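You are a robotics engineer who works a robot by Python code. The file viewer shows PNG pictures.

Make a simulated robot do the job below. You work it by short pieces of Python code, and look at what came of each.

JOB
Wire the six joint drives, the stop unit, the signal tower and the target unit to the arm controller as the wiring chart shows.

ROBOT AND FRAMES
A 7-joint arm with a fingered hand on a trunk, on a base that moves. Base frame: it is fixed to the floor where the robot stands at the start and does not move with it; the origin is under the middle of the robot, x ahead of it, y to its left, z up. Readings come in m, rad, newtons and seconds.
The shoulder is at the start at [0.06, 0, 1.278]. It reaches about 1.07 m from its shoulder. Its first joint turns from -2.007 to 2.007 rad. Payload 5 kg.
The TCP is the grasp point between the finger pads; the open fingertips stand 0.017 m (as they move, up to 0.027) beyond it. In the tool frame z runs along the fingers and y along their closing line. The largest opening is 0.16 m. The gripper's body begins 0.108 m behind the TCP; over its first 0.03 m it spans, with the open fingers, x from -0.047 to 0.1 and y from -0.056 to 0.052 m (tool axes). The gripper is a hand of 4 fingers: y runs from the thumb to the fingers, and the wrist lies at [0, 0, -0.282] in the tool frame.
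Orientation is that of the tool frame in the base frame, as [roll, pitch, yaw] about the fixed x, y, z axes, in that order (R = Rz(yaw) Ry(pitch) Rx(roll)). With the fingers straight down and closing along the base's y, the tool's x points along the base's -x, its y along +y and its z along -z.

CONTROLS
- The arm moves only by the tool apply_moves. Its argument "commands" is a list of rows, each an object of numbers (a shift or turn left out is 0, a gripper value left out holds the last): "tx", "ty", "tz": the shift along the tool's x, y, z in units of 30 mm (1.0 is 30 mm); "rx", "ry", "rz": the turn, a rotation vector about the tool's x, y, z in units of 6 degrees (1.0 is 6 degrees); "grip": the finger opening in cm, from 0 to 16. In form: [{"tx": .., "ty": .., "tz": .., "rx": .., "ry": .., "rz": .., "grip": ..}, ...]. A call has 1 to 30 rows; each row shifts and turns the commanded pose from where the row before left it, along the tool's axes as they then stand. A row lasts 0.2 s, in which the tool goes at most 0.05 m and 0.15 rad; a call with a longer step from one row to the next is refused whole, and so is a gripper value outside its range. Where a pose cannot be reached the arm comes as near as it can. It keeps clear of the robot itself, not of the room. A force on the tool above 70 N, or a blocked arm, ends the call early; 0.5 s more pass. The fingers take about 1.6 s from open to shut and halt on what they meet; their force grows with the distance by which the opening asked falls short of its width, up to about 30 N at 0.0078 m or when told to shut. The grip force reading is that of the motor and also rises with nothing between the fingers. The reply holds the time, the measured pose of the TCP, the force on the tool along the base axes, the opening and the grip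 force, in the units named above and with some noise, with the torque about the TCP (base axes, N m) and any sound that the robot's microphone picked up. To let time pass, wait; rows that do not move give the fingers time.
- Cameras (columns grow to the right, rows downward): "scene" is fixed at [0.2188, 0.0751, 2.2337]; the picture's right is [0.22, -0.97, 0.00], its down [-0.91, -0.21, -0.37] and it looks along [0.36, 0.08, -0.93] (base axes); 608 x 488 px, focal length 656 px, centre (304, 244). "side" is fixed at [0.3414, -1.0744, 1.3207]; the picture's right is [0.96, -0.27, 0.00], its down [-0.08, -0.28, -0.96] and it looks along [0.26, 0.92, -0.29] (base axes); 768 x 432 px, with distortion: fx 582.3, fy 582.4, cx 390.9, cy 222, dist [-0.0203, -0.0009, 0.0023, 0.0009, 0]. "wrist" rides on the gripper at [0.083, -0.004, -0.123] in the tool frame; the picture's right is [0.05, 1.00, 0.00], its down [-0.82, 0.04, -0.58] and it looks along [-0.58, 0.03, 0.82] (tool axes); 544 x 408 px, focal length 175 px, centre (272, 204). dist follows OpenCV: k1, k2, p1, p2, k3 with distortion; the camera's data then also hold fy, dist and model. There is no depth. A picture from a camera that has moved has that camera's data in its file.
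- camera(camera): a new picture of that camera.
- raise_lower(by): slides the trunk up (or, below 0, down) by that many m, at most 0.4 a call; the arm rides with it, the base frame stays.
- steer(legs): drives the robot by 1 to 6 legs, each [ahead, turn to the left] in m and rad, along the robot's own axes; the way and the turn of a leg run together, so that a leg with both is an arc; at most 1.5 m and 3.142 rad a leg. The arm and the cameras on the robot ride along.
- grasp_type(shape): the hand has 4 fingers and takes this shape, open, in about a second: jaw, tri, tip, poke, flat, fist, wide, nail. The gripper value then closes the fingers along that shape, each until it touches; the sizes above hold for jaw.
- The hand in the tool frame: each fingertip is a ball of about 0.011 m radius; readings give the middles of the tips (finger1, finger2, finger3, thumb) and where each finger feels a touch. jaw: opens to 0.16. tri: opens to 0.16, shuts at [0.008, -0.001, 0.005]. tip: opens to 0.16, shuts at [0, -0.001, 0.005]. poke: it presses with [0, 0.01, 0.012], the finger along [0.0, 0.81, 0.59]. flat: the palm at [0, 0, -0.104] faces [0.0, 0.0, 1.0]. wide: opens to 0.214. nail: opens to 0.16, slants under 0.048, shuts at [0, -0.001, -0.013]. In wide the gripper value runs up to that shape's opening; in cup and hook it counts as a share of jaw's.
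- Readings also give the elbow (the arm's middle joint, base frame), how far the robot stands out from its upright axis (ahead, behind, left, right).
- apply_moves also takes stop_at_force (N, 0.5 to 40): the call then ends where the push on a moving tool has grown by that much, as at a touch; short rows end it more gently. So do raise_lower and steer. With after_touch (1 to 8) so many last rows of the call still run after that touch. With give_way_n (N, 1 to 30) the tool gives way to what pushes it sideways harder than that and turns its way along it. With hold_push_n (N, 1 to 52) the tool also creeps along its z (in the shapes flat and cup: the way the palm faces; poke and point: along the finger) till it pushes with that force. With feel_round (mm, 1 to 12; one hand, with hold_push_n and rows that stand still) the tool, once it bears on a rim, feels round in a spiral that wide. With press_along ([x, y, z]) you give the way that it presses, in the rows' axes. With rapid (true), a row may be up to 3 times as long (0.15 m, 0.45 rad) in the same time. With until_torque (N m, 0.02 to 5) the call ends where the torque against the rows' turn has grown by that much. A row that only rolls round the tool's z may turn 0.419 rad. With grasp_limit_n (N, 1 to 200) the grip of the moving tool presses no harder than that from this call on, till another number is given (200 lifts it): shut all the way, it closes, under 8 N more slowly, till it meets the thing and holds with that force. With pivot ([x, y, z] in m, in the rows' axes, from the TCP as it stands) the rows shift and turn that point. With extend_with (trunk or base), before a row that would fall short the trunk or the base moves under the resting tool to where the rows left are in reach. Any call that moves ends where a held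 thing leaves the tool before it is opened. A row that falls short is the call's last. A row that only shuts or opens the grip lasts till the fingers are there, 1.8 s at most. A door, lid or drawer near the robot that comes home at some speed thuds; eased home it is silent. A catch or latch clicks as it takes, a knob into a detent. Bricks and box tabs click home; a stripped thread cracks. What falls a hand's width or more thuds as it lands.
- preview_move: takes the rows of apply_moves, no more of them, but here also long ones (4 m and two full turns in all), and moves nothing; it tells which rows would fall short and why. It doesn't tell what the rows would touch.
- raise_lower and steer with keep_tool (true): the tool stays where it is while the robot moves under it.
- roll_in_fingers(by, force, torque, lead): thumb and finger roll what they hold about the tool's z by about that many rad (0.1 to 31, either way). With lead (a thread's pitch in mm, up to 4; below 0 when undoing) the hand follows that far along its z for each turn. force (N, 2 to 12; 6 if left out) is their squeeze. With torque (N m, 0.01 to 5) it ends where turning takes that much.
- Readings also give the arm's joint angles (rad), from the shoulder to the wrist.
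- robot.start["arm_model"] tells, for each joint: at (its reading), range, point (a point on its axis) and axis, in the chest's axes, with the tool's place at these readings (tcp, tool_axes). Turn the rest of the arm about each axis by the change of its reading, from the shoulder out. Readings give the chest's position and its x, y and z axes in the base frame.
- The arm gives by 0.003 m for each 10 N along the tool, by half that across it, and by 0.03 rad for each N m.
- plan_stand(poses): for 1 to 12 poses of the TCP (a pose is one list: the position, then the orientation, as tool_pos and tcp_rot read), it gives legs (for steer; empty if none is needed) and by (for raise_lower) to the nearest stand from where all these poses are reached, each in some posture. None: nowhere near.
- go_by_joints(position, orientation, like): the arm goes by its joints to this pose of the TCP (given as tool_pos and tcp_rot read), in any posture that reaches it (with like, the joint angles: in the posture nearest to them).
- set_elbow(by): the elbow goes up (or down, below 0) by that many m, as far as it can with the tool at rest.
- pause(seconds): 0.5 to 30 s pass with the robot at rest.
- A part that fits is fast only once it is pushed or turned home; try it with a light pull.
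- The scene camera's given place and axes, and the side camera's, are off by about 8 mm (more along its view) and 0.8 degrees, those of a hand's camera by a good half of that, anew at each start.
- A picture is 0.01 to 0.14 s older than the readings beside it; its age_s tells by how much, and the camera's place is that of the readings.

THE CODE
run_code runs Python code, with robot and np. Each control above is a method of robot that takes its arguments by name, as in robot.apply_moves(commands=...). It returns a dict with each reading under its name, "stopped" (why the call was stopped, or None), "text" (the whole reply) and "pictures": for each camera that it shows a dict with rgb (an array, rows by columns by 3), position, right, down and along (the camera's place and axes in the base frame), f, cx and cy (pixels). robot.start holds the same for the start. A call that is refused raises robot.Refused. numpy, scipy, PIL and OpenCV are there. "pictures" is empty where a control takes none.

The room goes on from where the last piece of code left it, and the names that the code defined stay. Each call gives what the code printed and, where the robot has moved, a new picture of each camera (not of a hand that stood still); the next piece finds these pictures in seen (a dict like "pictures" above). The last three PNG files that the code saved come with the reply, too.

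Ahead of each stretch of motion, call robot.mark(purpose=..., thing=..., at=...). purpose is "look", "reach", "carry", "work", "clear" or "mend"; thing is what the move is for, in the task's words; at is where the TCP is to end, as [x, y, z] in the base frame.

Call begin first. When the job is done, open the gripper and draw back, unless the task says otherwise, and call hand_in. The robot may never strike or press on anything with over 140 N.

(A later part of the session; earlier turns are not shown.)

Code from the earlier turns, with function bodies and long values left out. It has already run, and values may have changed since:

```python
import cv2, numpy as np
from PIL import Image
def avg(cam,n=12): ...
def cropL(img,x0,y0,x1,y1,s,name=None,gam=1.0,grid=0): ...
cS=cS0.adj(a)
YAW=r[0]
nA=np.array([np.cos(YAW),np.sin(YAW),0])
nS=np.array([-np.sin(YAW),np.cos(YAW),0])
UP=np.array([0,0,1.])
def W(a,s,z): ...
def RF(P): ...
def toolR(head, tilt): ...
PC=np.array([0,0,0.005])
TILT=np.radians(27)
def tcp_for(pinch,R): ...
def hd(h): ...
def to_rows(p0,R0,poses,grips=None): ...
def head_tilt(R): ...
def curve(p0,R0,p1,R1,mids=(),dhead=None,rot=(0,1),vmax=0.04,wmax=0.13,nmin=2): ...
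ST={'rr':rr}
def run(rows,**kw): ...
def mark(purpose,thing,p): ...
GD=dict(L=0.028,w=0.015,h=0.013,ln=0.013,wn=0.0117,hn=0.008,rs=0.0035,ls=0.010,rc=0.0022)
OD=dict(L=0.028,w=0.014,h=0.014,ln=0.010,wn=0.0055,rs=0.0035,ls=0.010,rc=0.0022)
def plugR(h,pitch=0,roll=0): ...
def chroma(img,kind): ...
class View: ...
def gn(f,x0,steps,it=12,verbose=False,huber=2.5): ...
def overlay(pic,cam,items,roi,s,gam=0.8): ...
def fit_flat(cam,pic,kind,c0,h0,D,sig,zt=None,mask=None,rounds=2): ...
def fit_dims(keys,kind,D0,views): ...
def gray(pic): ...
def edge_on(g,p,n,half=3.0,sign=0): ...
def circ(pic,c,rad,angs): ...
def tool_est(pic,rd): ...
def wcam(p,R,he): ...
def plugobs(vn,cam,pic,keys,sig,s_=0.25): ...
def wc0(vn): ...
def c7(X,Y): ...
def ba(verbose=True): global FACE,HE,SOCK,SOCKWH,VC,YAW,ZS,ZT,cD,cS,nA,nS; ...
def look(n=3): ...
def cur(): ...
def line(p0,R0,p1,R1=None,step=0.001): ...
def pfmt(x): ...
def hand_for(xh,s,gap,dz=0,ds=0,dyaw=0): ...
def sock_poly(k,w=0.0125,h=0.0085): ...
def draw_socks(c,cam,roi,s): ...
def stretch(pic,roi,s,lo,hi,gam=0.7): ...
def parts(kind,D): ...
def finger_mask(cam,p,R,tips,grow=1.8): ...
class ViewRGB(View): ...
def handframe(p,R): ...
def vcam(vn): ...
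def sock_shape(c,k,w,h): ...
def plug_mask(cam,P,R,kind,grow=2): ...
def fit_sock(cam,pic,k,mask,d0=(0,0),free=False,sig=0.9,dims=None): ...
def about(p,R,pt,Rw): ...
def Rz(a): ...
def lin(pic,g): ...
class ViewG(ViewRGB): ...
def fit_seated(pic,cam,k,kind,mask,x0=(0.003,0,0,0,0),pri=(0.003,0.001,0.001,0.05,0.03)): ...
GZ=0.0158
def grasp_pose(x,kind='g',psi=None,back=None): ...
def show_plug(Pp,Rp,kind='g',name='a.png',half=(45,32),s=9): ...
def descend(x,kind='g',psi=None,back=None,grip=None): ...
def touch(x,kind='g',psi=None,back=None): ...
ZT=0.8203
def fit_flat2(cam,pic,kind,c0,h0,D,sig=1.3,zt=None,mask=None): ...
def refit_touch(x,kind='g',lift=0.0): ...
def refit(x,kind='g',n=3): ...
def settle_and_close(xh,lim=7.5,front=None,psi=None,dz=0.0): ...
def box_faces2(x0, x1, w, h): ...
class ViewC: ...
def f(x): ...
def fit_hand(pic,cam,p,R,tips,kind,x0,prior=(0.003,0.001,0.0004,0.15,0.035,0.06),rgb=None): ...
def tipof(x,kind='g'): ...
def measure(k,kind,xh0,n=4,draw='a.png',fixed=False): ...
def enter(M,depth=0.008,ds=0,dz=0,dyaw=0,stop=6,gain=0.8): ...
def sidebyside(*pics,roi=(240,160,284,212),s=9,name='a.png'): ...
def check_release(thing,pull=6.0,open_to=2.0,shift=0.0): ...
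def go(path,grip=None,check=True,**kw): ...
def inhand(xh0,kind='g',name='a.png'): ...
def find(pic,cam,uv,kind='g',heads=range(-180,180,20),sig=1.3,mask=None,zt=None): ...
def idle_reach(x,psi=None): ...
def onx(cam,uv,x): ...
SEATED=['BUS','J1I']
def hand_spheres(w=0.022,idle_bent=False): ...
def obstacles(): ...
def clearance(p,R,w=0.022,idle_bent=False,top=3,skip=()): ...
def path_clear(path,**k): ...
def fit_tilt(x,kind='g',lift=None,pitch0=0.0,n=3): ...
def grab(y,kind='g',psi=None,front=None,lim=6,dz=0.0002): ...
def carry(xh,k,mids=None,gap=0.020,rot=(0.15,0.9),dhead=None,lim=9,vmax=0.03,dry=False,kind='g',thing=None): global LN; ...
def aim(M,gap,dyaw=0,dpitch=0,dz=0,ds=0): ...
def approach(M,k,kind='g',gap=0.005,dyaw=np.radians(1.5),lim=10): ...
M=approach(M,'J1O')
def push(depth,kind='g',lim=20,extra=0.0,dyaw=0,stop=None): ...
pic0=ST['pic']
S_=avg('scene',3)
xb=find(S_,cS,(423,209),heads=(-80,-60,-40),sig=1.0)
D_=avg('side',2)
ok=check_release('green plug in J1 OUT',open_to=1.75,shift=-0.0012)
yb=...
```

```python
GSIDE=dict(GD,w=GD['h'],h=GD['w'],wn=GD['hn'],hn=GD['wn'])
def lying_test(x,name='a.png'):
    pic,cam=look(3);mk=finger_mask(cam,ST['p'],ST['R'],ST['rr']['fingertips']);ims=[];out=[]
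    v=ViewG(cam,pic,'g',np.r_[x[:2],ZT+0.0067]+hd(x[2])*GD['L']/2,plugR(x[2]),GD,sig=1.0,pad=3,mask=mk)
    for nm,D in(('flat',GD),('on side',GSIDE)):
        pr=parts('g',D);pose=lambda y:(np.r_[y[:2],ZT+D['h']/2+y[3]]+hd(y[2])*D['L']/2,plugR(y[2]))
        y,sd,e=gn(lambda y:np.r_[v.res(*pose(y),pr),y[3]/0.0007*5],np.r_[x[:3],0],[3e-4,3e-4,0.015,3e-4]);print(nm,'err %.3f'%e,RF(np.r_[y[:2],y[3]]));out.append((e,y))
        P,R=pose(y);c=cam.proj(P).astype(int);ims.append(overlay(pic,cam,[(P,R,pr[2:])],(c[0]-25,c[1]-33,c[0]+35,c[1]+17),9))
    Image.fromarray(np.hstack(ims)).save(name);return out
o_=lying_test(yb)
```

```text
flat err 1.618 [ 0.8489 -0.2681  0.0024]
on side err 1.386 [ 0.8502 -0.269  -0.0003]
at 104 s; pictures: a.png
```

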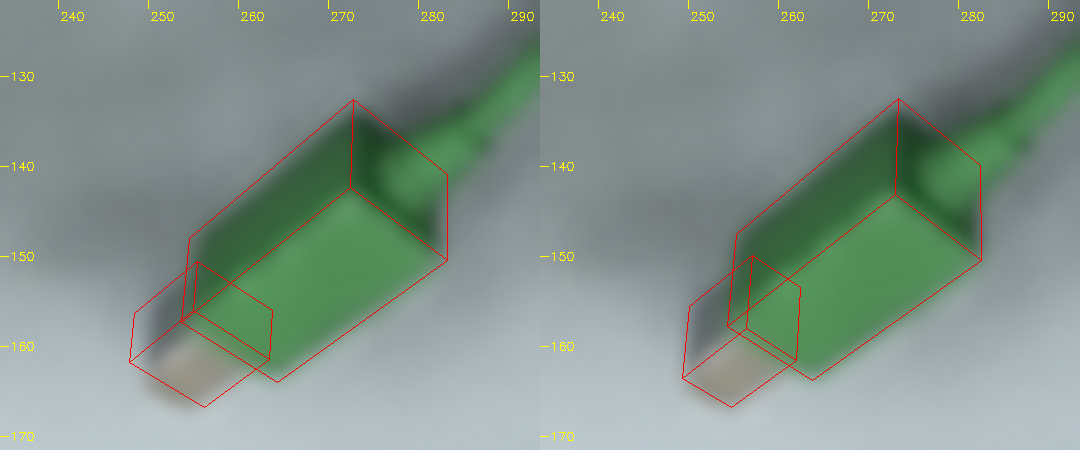

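```python
import inspect
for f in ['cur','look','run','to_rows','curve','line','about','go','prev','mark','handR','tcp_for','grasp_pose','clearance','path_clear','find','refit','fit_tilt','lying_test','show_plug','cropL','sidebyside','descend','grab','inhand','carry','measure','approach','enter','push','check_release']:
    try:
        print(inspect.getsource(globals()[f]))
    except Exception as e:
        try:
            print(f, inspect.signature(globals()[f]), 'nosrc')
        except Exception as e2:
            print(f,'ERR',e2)
```

```text
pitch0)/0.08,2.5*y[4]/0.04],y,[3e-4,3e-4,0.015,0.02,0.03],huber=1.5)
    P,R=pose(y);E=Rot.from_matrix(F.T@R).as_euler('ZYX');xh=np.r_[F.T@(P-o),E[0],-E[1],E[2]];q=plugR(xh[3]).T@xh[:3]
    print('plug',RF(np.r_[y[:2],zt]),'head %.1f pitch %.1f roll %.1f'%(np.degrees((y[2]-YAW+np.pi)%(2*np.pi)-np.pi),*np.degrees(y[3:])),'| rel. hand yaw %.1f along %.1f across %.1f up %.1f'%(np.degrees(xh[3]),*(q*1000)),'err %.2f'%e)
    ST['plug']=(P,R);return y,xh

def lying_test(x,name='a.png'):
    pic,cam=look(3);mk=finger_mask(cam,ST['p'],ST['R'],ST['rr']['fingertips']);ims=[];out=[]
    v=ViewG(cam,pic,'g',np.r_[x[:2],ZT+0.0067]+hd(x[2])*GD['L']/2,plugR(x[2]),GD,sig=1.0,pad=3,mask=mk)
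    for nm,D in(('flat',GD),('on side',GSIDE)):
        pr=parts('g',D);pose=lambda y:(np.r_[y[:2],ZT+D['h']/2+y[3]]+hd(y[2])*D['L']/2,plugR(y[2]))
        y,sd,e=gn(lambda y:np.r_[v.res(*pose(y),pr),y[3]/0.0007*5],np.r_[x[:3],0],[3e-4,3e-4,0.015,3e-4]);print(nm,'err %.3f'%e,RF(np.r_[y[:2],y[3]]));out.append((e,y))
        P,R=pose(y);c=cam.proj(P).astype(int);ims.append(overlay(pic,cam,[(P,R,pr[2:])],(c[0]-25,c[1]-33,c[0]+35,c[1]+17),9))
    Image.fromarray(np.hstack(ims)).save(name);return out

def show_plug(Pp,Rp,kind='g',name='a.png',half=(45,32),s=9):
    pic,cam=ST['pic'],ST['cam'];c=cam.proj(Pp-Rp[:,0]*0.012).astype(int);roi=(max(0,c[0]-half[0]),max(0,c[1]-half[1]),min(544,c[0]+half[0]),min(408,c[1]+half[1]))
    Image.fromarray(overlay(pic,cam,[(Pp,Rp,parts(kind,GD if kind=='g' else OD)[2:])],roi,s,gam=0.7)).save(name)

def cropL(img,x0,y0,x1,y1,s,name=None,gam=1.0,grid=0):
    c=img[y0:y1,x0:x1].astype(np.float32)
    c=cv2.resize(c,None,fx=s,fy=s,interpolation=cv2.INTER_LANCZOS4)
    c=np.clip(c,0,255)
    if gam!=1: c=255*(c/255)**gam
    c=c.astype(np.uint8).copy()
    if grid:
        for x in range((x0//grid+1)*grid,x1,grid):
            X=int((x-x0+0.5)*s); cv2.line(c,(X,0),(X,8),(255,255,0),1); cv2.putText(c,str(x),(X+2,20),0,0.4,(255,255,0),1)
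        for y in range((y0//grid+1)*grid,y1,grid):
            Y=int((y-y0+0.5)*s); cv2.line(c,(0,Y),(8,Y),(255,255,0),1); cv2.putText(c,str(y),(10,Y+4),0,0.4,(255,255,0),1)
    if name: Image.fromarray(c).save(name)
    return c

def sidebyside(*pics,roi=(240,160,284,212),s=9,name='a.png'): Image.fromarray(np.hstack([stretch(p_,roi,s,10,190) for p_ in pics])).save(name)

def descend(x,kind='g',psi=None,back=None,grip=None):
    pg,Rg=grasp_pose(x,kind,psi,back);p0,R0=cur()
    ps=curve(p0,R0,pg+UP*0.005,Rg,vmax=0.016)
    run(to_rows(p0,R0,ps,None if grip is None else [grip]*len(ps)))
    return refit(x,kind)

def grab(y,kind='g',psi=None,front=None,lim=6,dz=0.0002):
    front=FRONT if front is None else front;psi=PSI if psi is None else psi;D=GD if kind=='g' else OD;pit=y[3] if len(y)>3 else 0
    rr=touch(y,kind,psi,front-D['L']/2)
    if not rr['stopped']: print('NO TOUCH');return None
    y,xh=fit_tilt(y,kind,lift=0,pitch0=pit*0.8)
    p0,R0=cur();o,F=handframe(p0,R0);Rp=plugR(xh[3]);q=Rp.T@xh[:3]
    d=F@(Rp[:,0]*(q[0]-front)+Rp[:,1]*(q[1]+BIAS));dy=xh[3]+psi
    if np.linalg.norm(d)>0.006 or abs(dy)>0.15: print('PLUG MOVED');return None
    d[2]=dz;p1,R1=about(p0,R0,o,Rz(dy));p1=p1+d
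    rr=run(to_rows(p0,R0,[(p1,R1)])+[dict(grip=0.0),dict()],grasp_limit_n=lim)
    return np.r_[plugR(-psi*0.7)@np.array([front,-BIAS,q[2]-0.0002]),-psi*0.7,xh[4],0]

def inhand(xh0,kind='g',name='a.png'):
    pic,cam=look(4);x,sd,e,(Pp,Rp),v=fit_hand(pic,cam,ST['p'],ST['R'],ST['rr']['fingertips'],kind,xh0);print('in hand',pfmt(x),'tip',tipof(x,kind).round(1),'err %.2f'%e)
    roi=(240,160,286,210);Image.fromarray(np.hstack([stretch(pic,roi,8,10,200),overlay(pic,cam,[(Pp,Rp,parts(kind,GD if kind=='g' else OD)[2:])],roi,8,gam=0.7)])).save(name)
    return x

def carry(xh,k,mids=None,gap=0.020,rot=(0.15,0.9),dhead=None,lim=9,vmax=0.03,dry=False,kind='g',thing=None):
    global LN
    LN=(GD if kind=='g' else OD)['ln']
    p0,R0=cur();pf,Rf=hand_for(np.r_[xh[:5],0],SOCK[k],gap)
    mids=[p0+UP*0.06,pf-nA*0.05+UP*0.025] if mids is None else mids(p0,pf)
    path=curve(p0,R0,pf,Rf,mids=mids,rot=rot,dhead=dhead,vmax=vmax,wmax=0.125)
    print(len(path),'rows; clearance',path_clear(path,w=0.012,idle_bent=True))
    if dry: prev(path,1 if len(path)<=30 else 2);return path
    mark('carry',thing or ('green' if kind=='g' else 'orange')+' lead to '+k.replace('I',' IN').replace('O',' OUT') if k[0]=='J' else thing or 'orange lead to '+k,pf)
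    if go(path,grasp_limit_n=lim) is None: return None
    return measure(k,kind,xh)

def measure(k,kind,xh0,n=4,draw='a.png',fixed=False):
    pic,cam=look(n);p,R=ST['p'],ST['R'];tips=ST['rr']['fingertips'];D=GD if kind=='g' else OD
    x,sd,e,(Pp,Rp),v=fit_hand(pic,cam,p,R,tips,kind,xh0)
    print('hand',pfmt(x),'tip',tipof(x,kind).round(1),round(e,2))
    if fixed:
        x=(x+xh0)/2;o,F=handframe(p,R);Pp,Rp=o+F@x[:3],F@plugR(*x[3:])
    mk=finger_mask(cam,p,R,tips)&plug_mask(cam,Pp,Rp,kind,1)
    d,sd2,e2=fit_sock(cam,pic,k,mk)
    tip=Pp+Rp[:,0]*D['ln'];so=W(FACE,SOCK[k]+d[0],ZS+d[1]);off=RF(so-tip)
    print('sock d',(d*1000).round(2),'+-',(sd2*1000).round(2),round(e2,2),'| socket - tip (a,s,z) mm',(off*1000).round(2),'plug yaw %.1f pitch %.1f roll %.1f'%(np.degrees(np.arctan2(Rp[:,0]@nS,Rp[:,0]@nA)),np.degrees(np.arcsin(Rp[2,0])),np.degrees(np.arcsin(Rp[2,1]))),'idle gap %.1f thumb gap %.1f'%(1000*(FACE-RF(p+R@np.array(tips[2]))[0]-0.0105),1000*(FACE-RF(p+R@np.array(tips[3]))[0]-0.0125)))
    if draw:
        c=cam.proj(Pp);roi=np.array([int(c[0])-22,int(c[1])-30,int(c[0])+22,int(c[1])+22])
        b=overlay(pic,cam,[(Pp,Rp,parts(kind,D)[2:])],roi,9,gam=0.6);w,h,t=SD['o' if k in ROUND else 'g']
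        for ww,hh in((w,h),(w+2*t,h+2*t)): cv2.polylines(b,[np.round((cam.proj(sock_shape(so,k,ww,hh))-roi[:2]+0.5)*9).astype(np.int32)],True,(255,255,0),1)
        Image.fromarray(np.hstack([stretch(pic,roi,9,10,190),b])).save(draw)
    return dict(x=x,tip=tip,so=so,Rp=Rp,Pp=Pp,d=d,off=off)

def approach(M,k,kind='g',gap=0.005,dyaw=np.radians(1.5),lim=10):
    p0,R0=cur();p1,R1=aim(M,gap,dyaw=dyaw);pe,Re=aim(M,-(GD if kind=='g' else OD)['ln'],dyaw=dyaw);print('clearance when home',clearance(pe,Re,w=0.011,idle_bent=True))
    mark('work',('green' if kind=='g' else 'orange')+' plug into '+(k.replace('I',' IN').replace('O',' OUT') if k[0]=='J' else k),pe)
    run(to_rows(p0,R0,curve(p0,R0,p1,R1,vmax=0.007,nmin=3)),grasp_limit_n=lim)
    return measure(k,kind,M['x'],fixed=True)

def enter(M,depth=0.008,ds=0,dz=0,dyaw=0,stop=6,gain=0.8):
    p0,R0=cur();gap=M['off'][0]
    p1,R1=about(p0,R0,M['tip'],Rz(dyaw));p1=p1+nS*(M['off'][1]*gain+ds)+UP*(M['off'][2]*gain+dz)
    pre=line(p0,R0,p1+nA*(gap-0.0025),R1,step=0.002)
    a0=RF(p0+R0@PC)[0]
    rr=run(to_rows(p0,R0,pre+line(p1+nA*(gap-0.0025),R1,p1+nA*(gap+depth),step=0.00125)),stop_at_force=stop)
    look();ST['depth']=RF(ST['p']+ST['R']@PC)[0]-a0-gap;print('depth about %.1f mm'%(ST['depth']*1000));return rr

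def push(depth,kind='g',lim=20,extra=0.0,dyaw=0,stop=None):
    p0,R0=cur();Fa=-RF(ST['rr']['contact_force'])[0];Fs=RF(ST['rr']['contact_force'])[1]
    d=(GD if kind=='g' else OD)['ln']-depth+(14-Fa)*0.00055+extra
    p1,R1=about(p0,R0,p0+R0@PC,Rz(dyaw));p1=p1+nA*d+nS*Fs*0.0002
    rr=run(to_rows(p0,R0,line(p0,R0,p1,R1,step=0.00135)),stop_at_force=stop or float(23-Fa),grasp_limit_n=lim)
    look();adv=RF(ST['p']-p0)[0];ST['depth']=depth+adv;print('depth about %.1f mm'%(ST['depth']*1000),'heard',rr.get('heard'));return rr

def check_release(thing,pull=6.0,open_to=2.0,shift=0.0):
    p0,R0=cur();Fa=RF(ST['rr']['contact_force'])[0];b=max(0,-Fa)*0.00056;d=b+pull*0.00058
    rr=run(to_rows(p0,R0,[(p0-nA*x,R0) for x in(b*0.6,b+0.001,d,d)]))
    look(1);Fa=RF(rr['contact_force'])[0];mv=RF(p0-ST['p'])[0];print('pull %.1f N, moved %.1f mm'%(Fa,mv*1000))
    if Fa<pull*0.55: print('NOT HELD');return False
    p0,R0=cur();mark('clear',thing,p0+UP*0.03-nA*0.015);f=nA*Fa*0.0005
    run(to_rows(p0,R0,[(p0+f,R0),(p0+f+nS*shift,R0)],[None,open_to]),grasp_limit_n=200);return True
at 104 s; pictures: none, as the robot has not moved
```

```python
sc=avg('scene',3); sdp=avg('side',3); pic,cam=look(3)
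Image.fromarray(cropL(sc,0,0,608,488,2)).save('a.png'); Image.fromarray(cropL(pic,0,0,544,408,2)).save('b.png'); Image.fromarray(cropL(sdp,0,0,768,432,2)).save('c.png')
print(cur(), yb, xb)
```

```text
Traceback (most recent call last):
  File "code75", line 2, in <module>
    Image.fromarray(cropL(sc,0,0,608,488,2)).save('a.png'); Image.fromarray(cropL(pic,0,0,544,408,2)).save('b.png'); Image.fromarray(cropL(sdp,0,0,768,432,2)).save('c.png')
                    ~~~~~^^^^^^^^^^^^^^^^^^
  File "code3", line 3, in cropL
    c=img[y0:y1,x0:x1].astype(np.float32)
      ~~~^^^^^^^^^^^^^
KeyError: (slice(0, 488, None), slice(0, 608, None))
at 104 s; pictures: none, as the robot has not moved
```

```python
Image.fromarray(cropL(sc['rgb'],0,0,608,488,2)).save('a.png'); Image.fromarray(cropL(pic['rgb'],0,0,544,408,2)).save('b.png'); Image.fromarray(cropL(sdp['rgb'],0,0,768,432,2)).save('c.png')
print(cur(), yb, xb)
```

```text
(array([ 0.8849, -0.0643,  0.8796]), array([[-0.8424,  0.3296,  0.4263],
       [ 0.292 ,  0.9441, -0.1529],
       [-0.4528, -0.0043, -0.8916]])) [ 0.89   -0.0623 -1.0655  0.0099 -0.0203] [ 0.8896 -0.0631 -1.0658]
at 104 s; pictures: a.png, b.png, c.png
```

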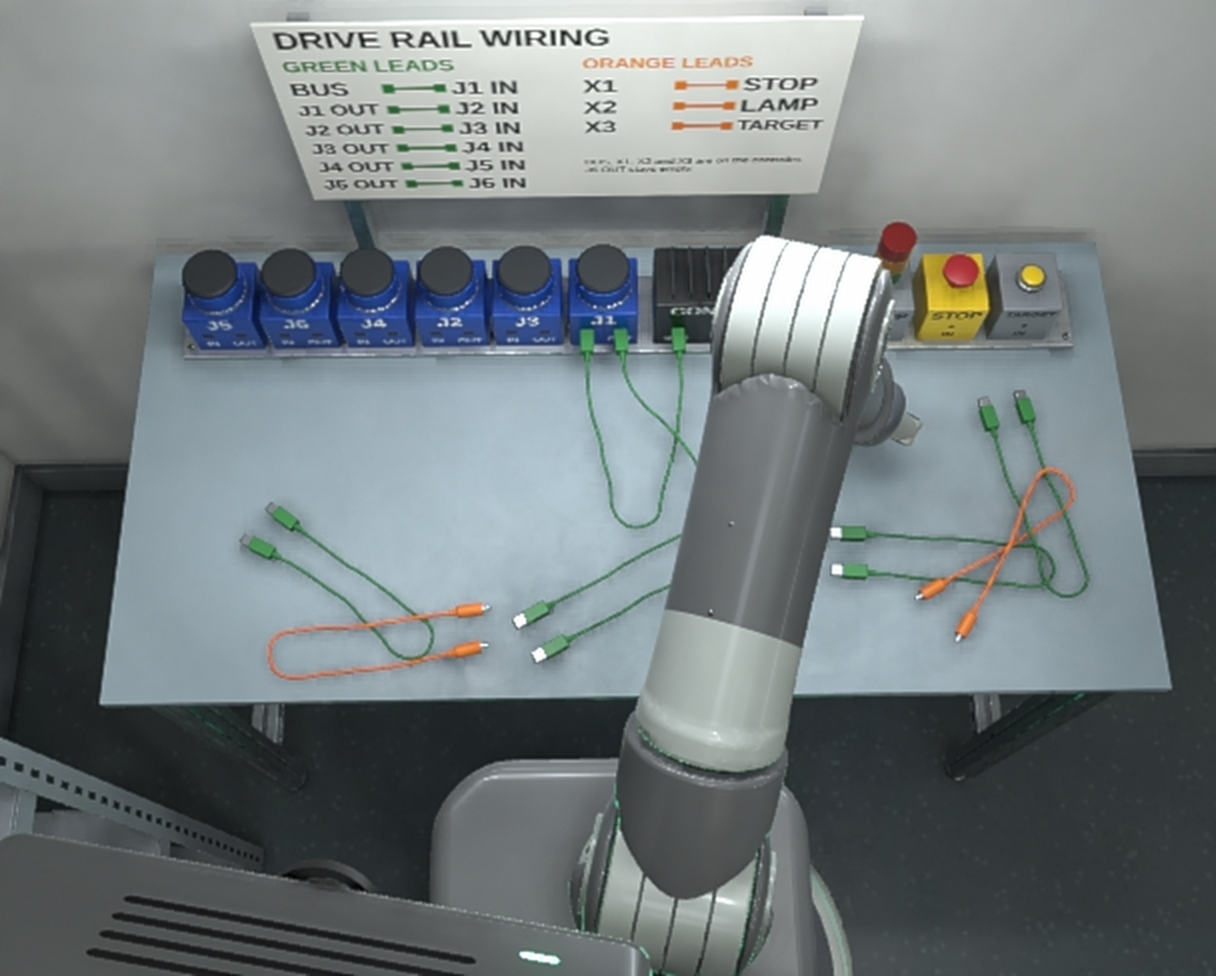

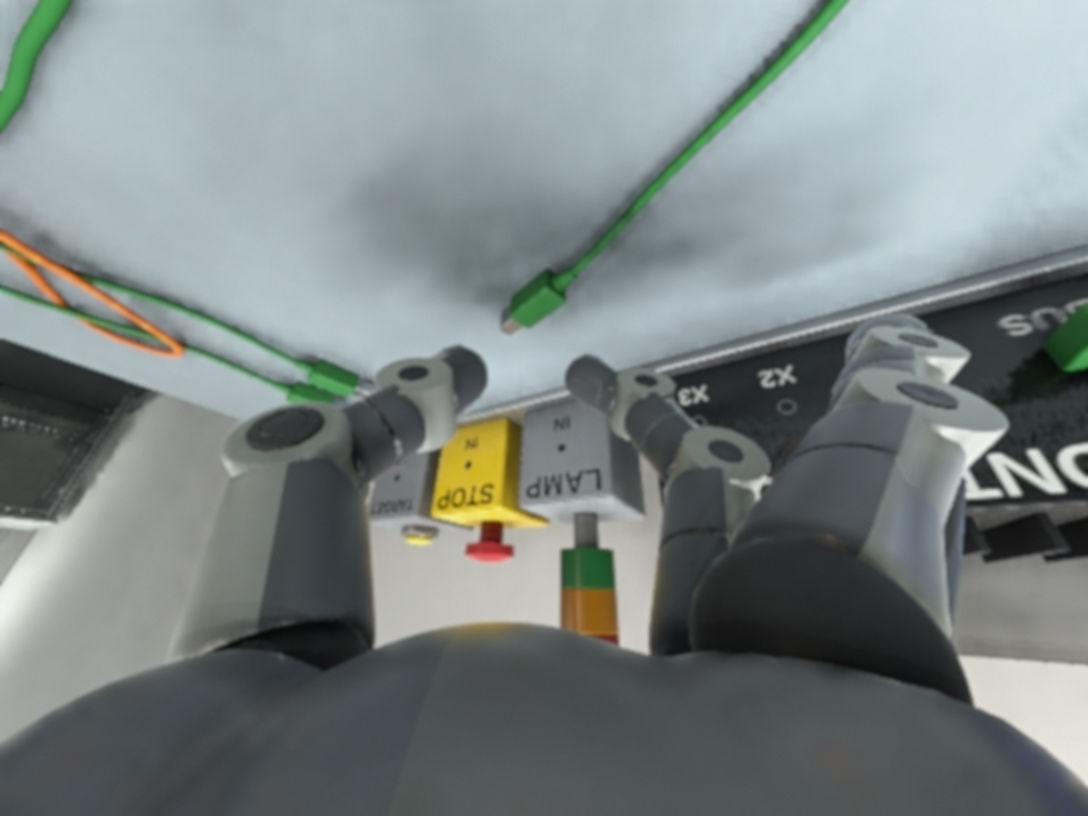

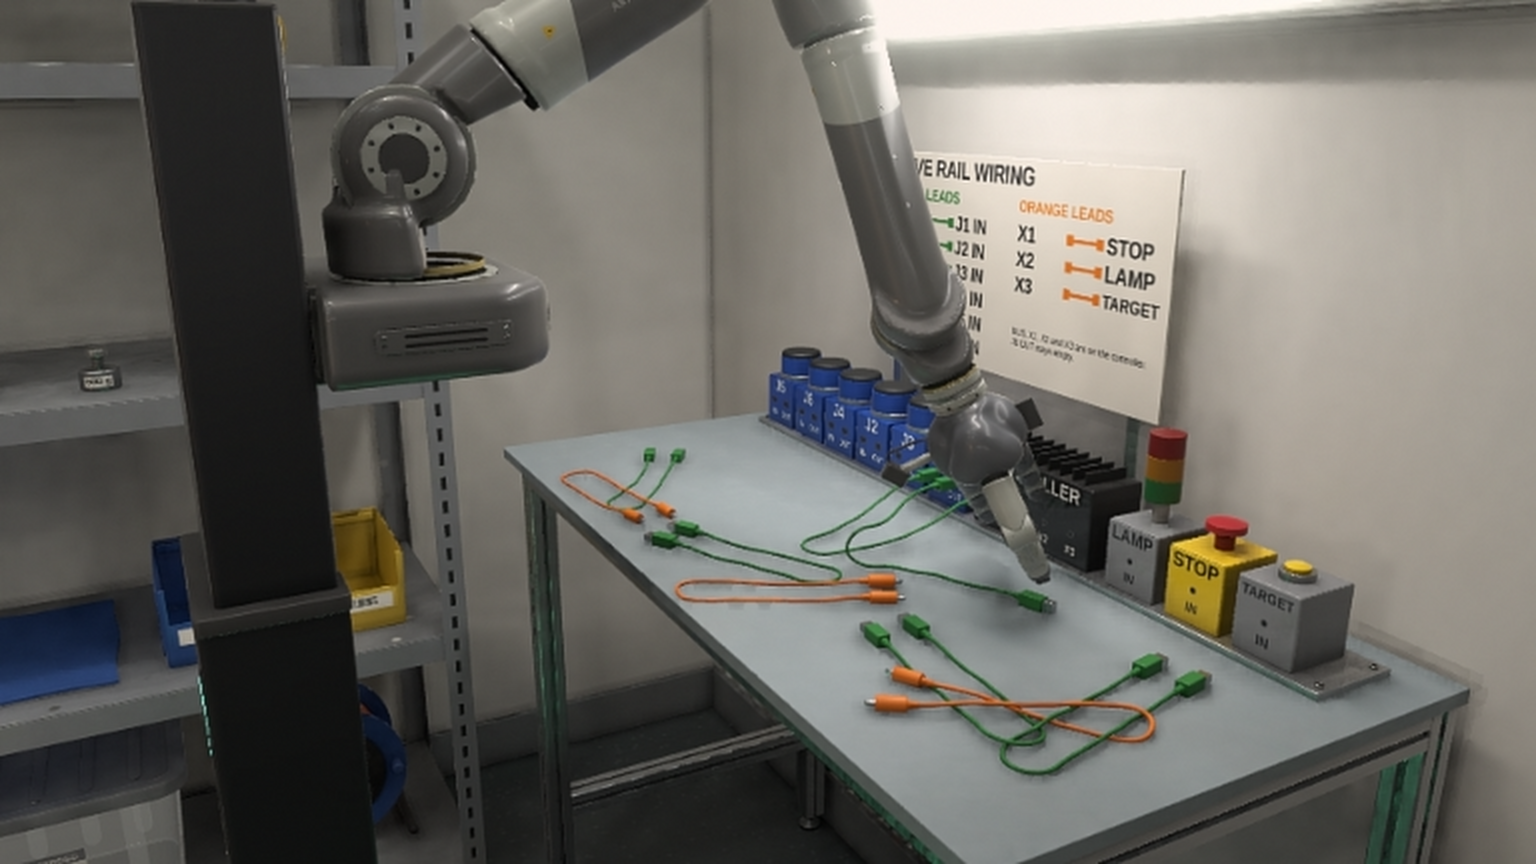

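```python
psi=np.radians(42)
pg,Rg=grasp_pose(yb,psi=psi,back=0);print(clearance(pg,Rg,w=0.033))
p0,R0=cur();print(RF(p0+R0@PC),RF(pg+Rg@PC))
mark('mend','green lead, plug lying on its side',pg)
ps=curve(p0,R0,pg+UP*0.005,Rg,vmax=0.016)
rr=run(to_rows(p0,R0,ps))
out=lying_test(xb)
o,F=handframe(ST['p'],ST['R']);y=out[1][1];print('centre rel pinch',(F.T@(np.r_[y[:2],ZT+0.007]-o)*1000).round(1), 'rel yaw',np.degrees(y[2]-head_tilt(ST['R'])[0]))
Image.fromarray(cropL(ST['pic']['rgb'],200,120,350,240,6,gam=0.7)).save('b.png')
```

```text
[(2.6, 'idle_front', 'controller'), (30.1, 'idle_front', 'plate'), (64.6, 'idle_rear', 'plug BUS')]
[ 0.8472 -0.2708  0.8751] [ 0.8507 -0.2688  0.8361]
t 105.6 pinch(a,s,z) [ 0.8496 -0.2677  0.842 ] head -32.5 tilt 26.9 roll -0.2 F(a,s,z) [-0.2 -0.3 -0.5] T [-0.   -0.02 -0.01] w 0.0332 gf 0.1 q [0.237, 0.963, -0.145, 1.939, 0.11, -0.243, -1.285] stopped: None
    fingertips: [[0.0303, 0.1239, -0.0145], [-0.0005, 0.0273, 0.0064], [-0.0302, 0.1249, -0.0143], [-0.0002, -0.0291, 0.0035]]
    joints allow a turn about the tool's z of: [5.934, -4.014]
flat err 1.260 [ 0.8515 -0.2701  0.    ]
on side err 1.098 [ 0.8504 -0.2691 -0.0002]
centre rel pinch [  1.8  -0.7 -14.8] rel yaw -40.86748437002038
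at 106 s; pictures: scene, wrist, side, a.png, b.png
```

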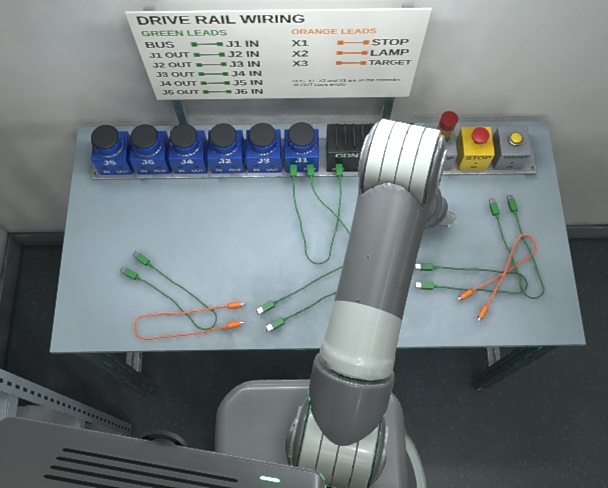

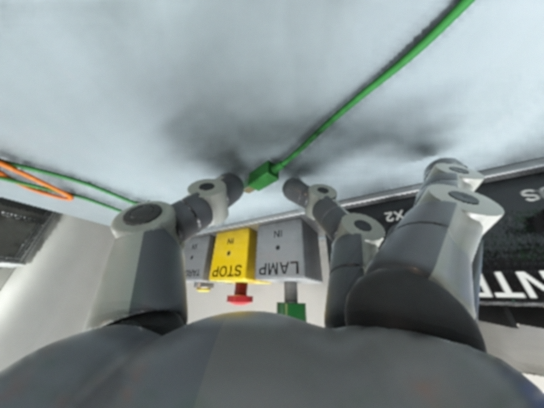

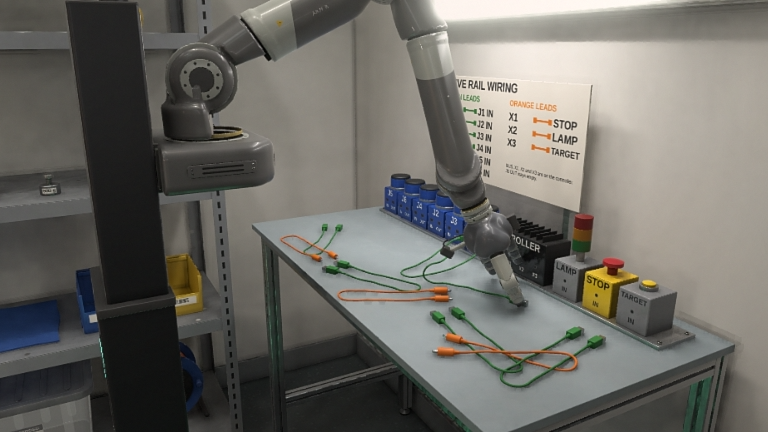

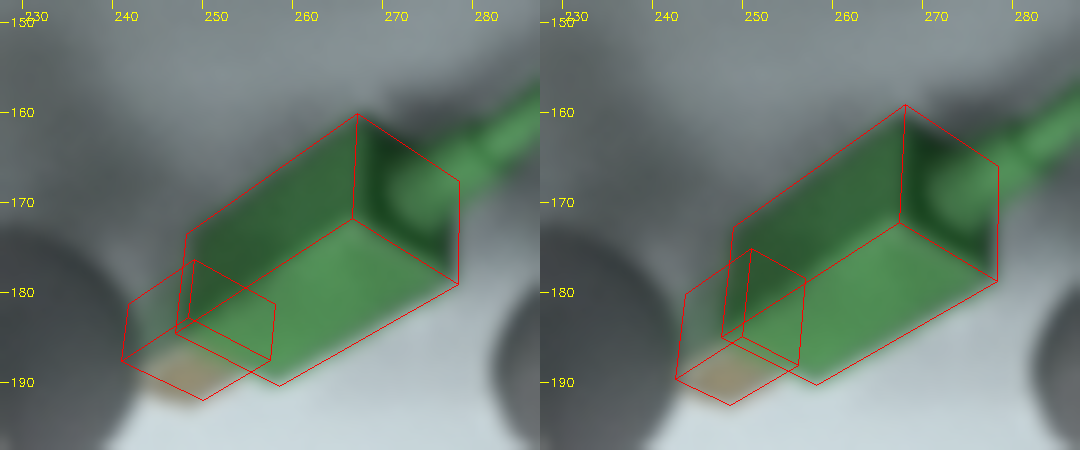

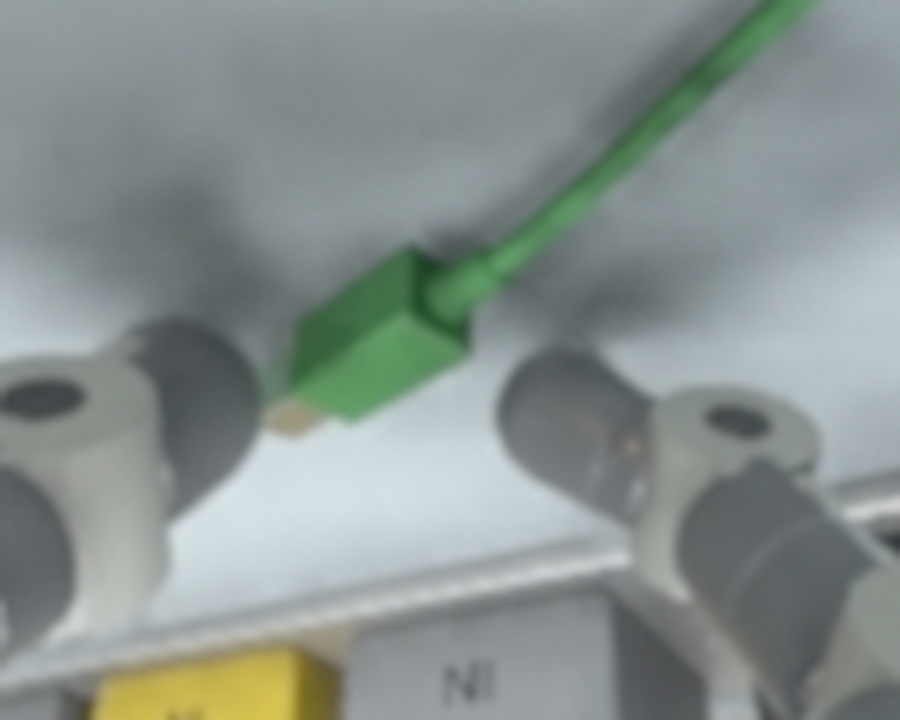

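```python
yb=np.r_[y[:3],0,0]
rr=touch(yb,psi=np.radians(41),back=0)
p0,R0=cur()
rr=run(to_rows(p0,R0,[(p0+UP*0.0005,R0)])+[dict(grip=0.0),dict()],grasp_limit_n=6)
look(3);Image.fromarray(cropL(ST['pic']['rgb'],200,120,350,240,6,gam=0.7)).save('b.png')
```

```text
t 107.7 pinch(a,s,z) [ 0.8504 -0.269   0.8357] head -32.1 tilt 27.0 roll 0.2 F(a,s,z) [-0.4  1.1  2.4] T [-0.04  0.06  0.01] w 0.0319 gf 0.1 q [0.265, 0.977, -0.124, 1.929, 0.091, -0.258, -1.283] stopped: stopped in row 8: the force on the tool changed by as much as was asked; the commanded pose now lies on the row's line, as far along as the tool got
    fingertips: [[0.0303, 0.1239, -0.0145], [-0.0005, 0.0273, 0.0064], [-0.0302, 0.1249, -0.0143], [-0.0002, -0.0291, 0.0035]]
    touch: [-, -, -, [0.0082, -0.0325, 0.0193]]
    joints allow a turn about the tool's z of: [5.934, -4.014]
    stopped in row 8: the force on the tool changed by as much as was asked; the commanded pose now lies on the row's line, as far along as the tool got
t 109.1 pinch(a,s,z) [ 0.8504 -0.2689  0.8356] head -32.1 tilt 27.1 roll 0.3 F(a,s,z) [-0.4 -0.5 -0.9] T [-0.03  0.02 -0.01] w 0.0133 gf 3.4 q [0.265, 0.977, -0.124, 1.93, 0.091, -0.258, -1.281] stopped: None
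    mean force: [0.09, -0.31, 1.52]
    fingertips: [[0.0304, 0.1196, -0.0112], [-0.0003, 0.0144, 0.0059], [-0.0301, 0.1205, -0.0108], [0.0001, -0.0193, 0.0045]]
    touch: [-, [0.0024, 0.0064, 0.0052], -, [-0.0001, -0.011, 0.0074]]
    joints allow a turn about the tool's z of: [5.934, -4.014]
at 109 s; pictures: scene, wrist, side, b.png
```

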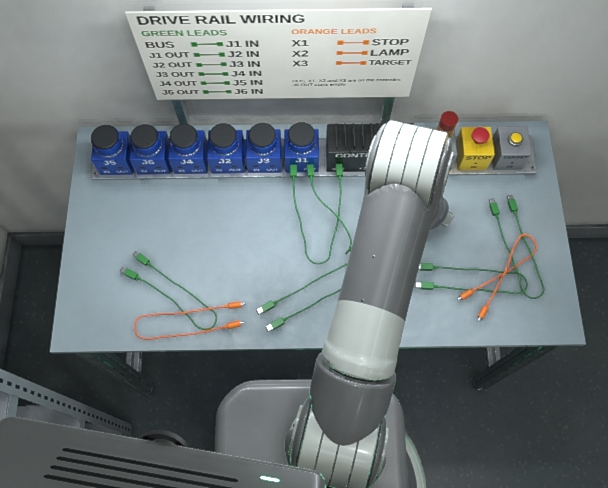

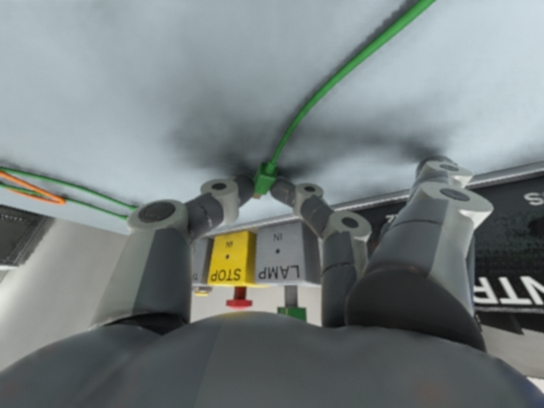

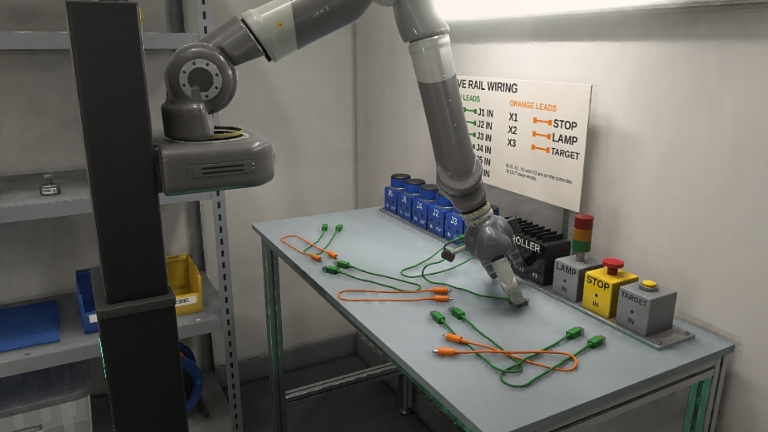

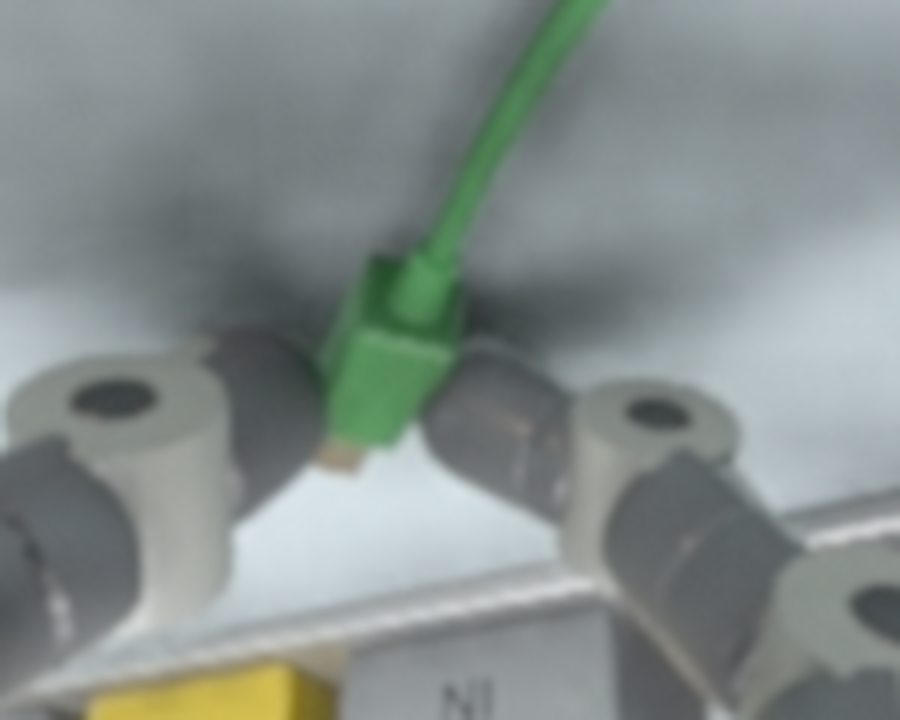

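```python
p0,R0=cur();p1=tcp_for(W(0.800,-0.262,ZT+GZ+0.008),R0)
path=curve(p0,R0,p1,R0,mids=[p0+UP*0.008-nA*0.008],vmax=0.018)
mark('mend','green lead, plug lying on its side',p1)
rr=go(path,grasp_limit_n=6)
look(3);Image.fromarray(cropL(ST['pic']['rgb'],200,120,350,240,6,gam=0.7)).save('b.png')
```

```text
t 110.5 pinch(a,s,z) [ 0.7996 -0.2626  0.8439] head -32.0 tilt 27.1 roll 0.4 F(a,s,z) [-1.   0.  -0.9] T [-0.01 -0.01  0.04] w 0.0134 gf 3.1 q [0.291, 0.92, -0.119, 2.093, 0.091, -0.384, -1.248] stopped: None
    fingertips: [[0.0294, 0.1111, -0.0046], [0.0004, 0.0164, 0.0062], [-0.0302, 0.1112, -0.0042], [0.0001, -0.0193, 0.0045]]
    touch: [-, [0.0021, 0.0071, 0.0046], -, [-0.0021, -0.0103, 0.0074]]
    joints allow a turn about the tool's z of: [5.934, -4.014]
at 110 s; pictures: scene, wrist, side, b.png
```

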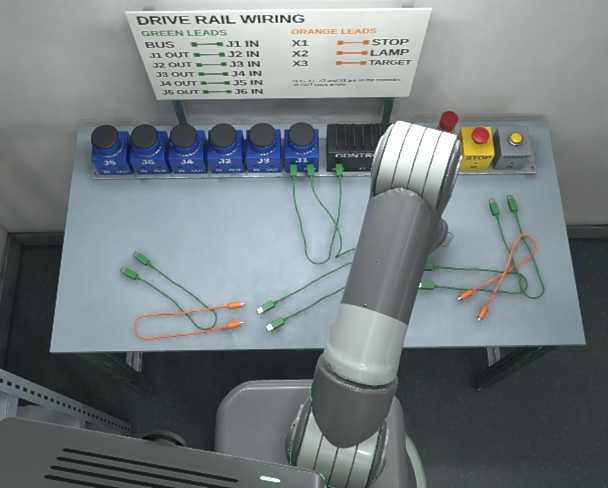

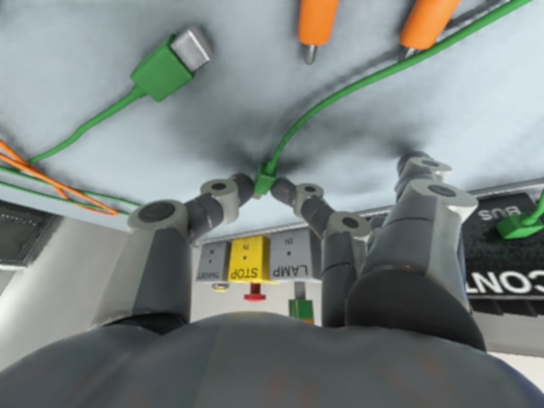

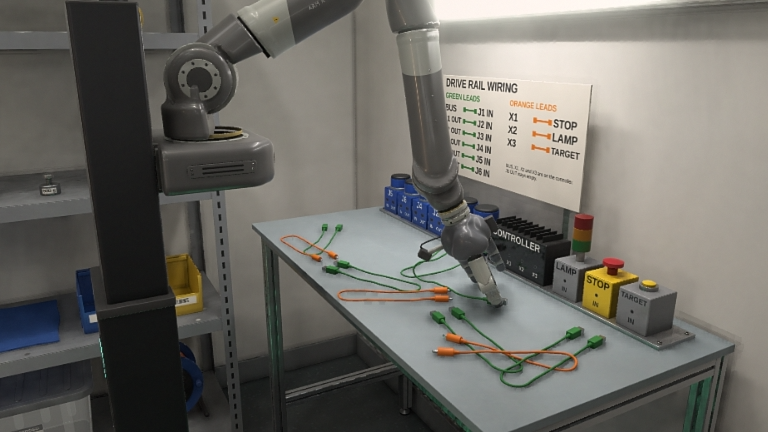

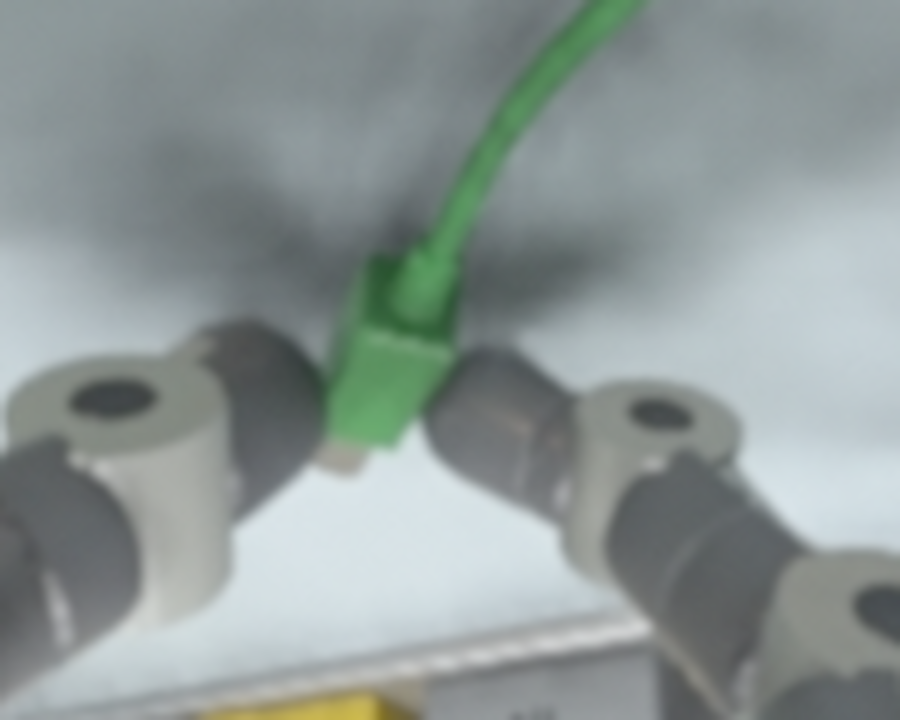

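```python
rr=run([dict(grip=3.6),dict()],grasp_limit_n=200)
look(3);Image.fromarray(cropL(ST['pic']['rgb'],180,100,350,240,6,gam=0.7)).save('b.png')
```

```text
t 112.2 pinch(a,s,z) [ 0.8    -0.2626  0.8439] head -32.1 tilt 27.1 roll 0.3 F(a,s,z) [-0.1  0.2 -0.1] T [-0.   -0.02 -0.03] w 0.0352 gf 0.1 q [0.291, 0.92, -0.119, 2.091, 0.091, -0.38, -1.25] stopped: None
    mean force: [0.0, -0.05, -0.12]
    fingertips: [[0.0299, 0.125, -0.016], [-0.0002, 0.0276, 0.0059], [-0.03, 0.124, -0.0152], [0.0002, -0.0297, 0.0038]]
    joints allow a turn about the tool's z of: [5.934, -4.014]
at 112 s; pictures: scene, wrist, side, b.png
```

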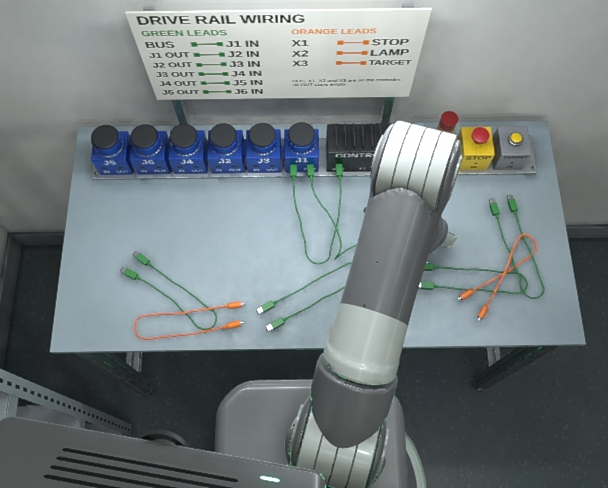

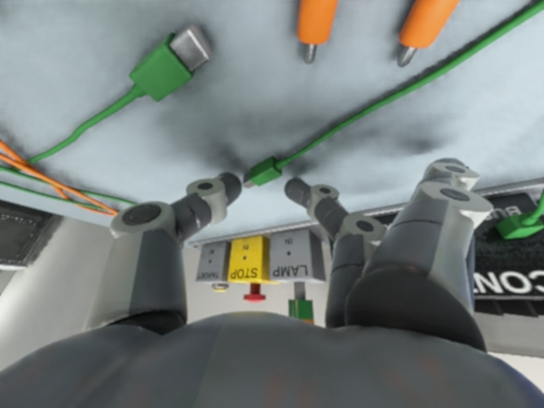

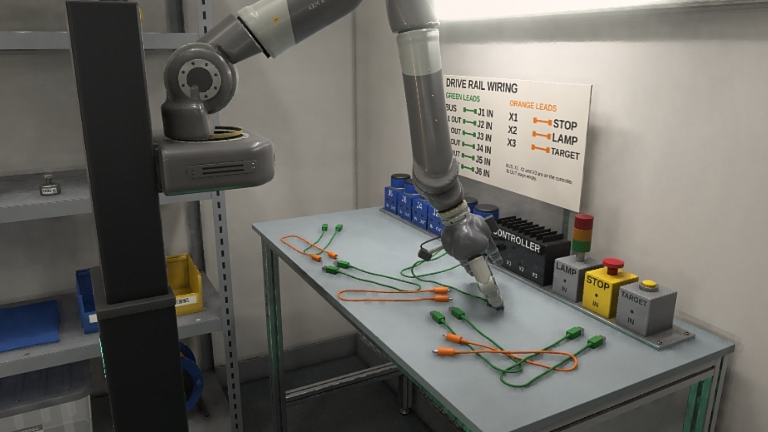

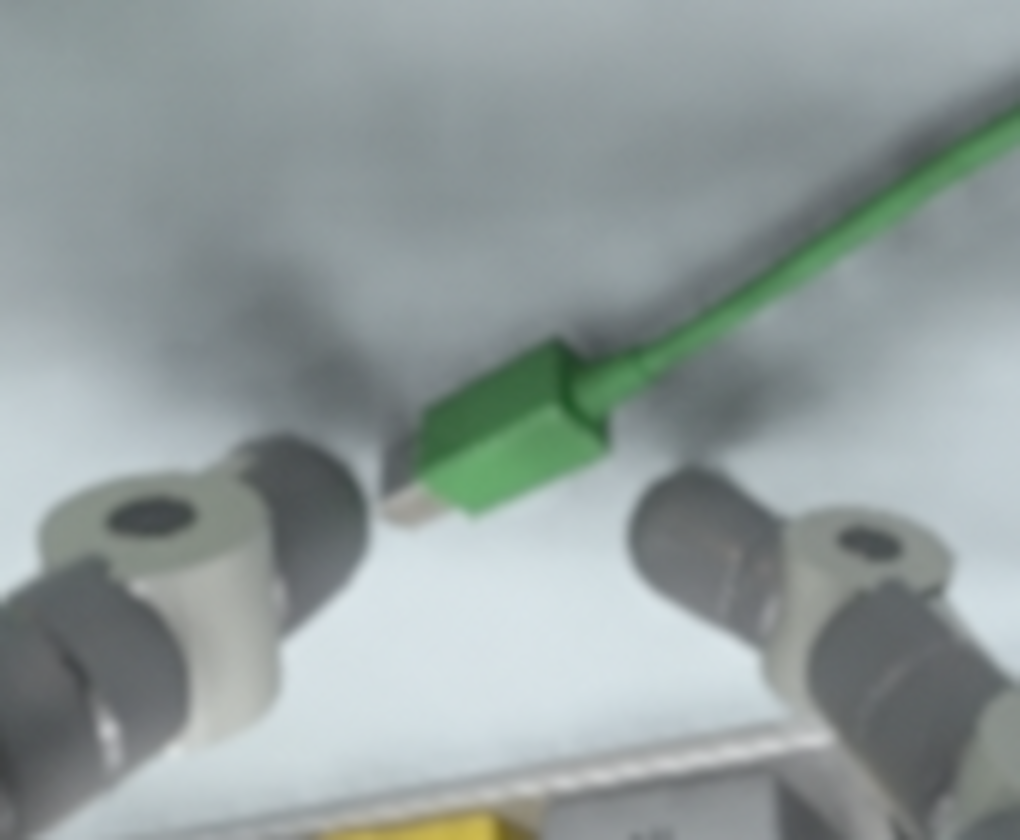

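```python
pic,cam=ST['pic'],ST['cam']
x0=np.r_[cam.onz(np.array([264.,171.]),ZT+0.007)[:2],YAW+np.radians(-83)]
out=lying_test(x0);y=out[1][1];xb=y[:3].copy();print(np.degrees(y[2]-YAW))
sc=avg('scene',3);sdp=avg('side',3)
Image.fromarray(cropL(sc['rgb'],260,150,420,310,6)).save('b.png');Image.fromarray(cropL(sdp['rgb'],380,220,540,330,6,gam=0.8)).save('c.png')
```

```text
flat err 1.387 [ 0.8003 -0.2616  0.0001]
on side err 1.264 [ 0.8002 -0.2612 -0.0011]
-80.84170205031315
at 112 s; pictures: a.png, b.png, c.png
```

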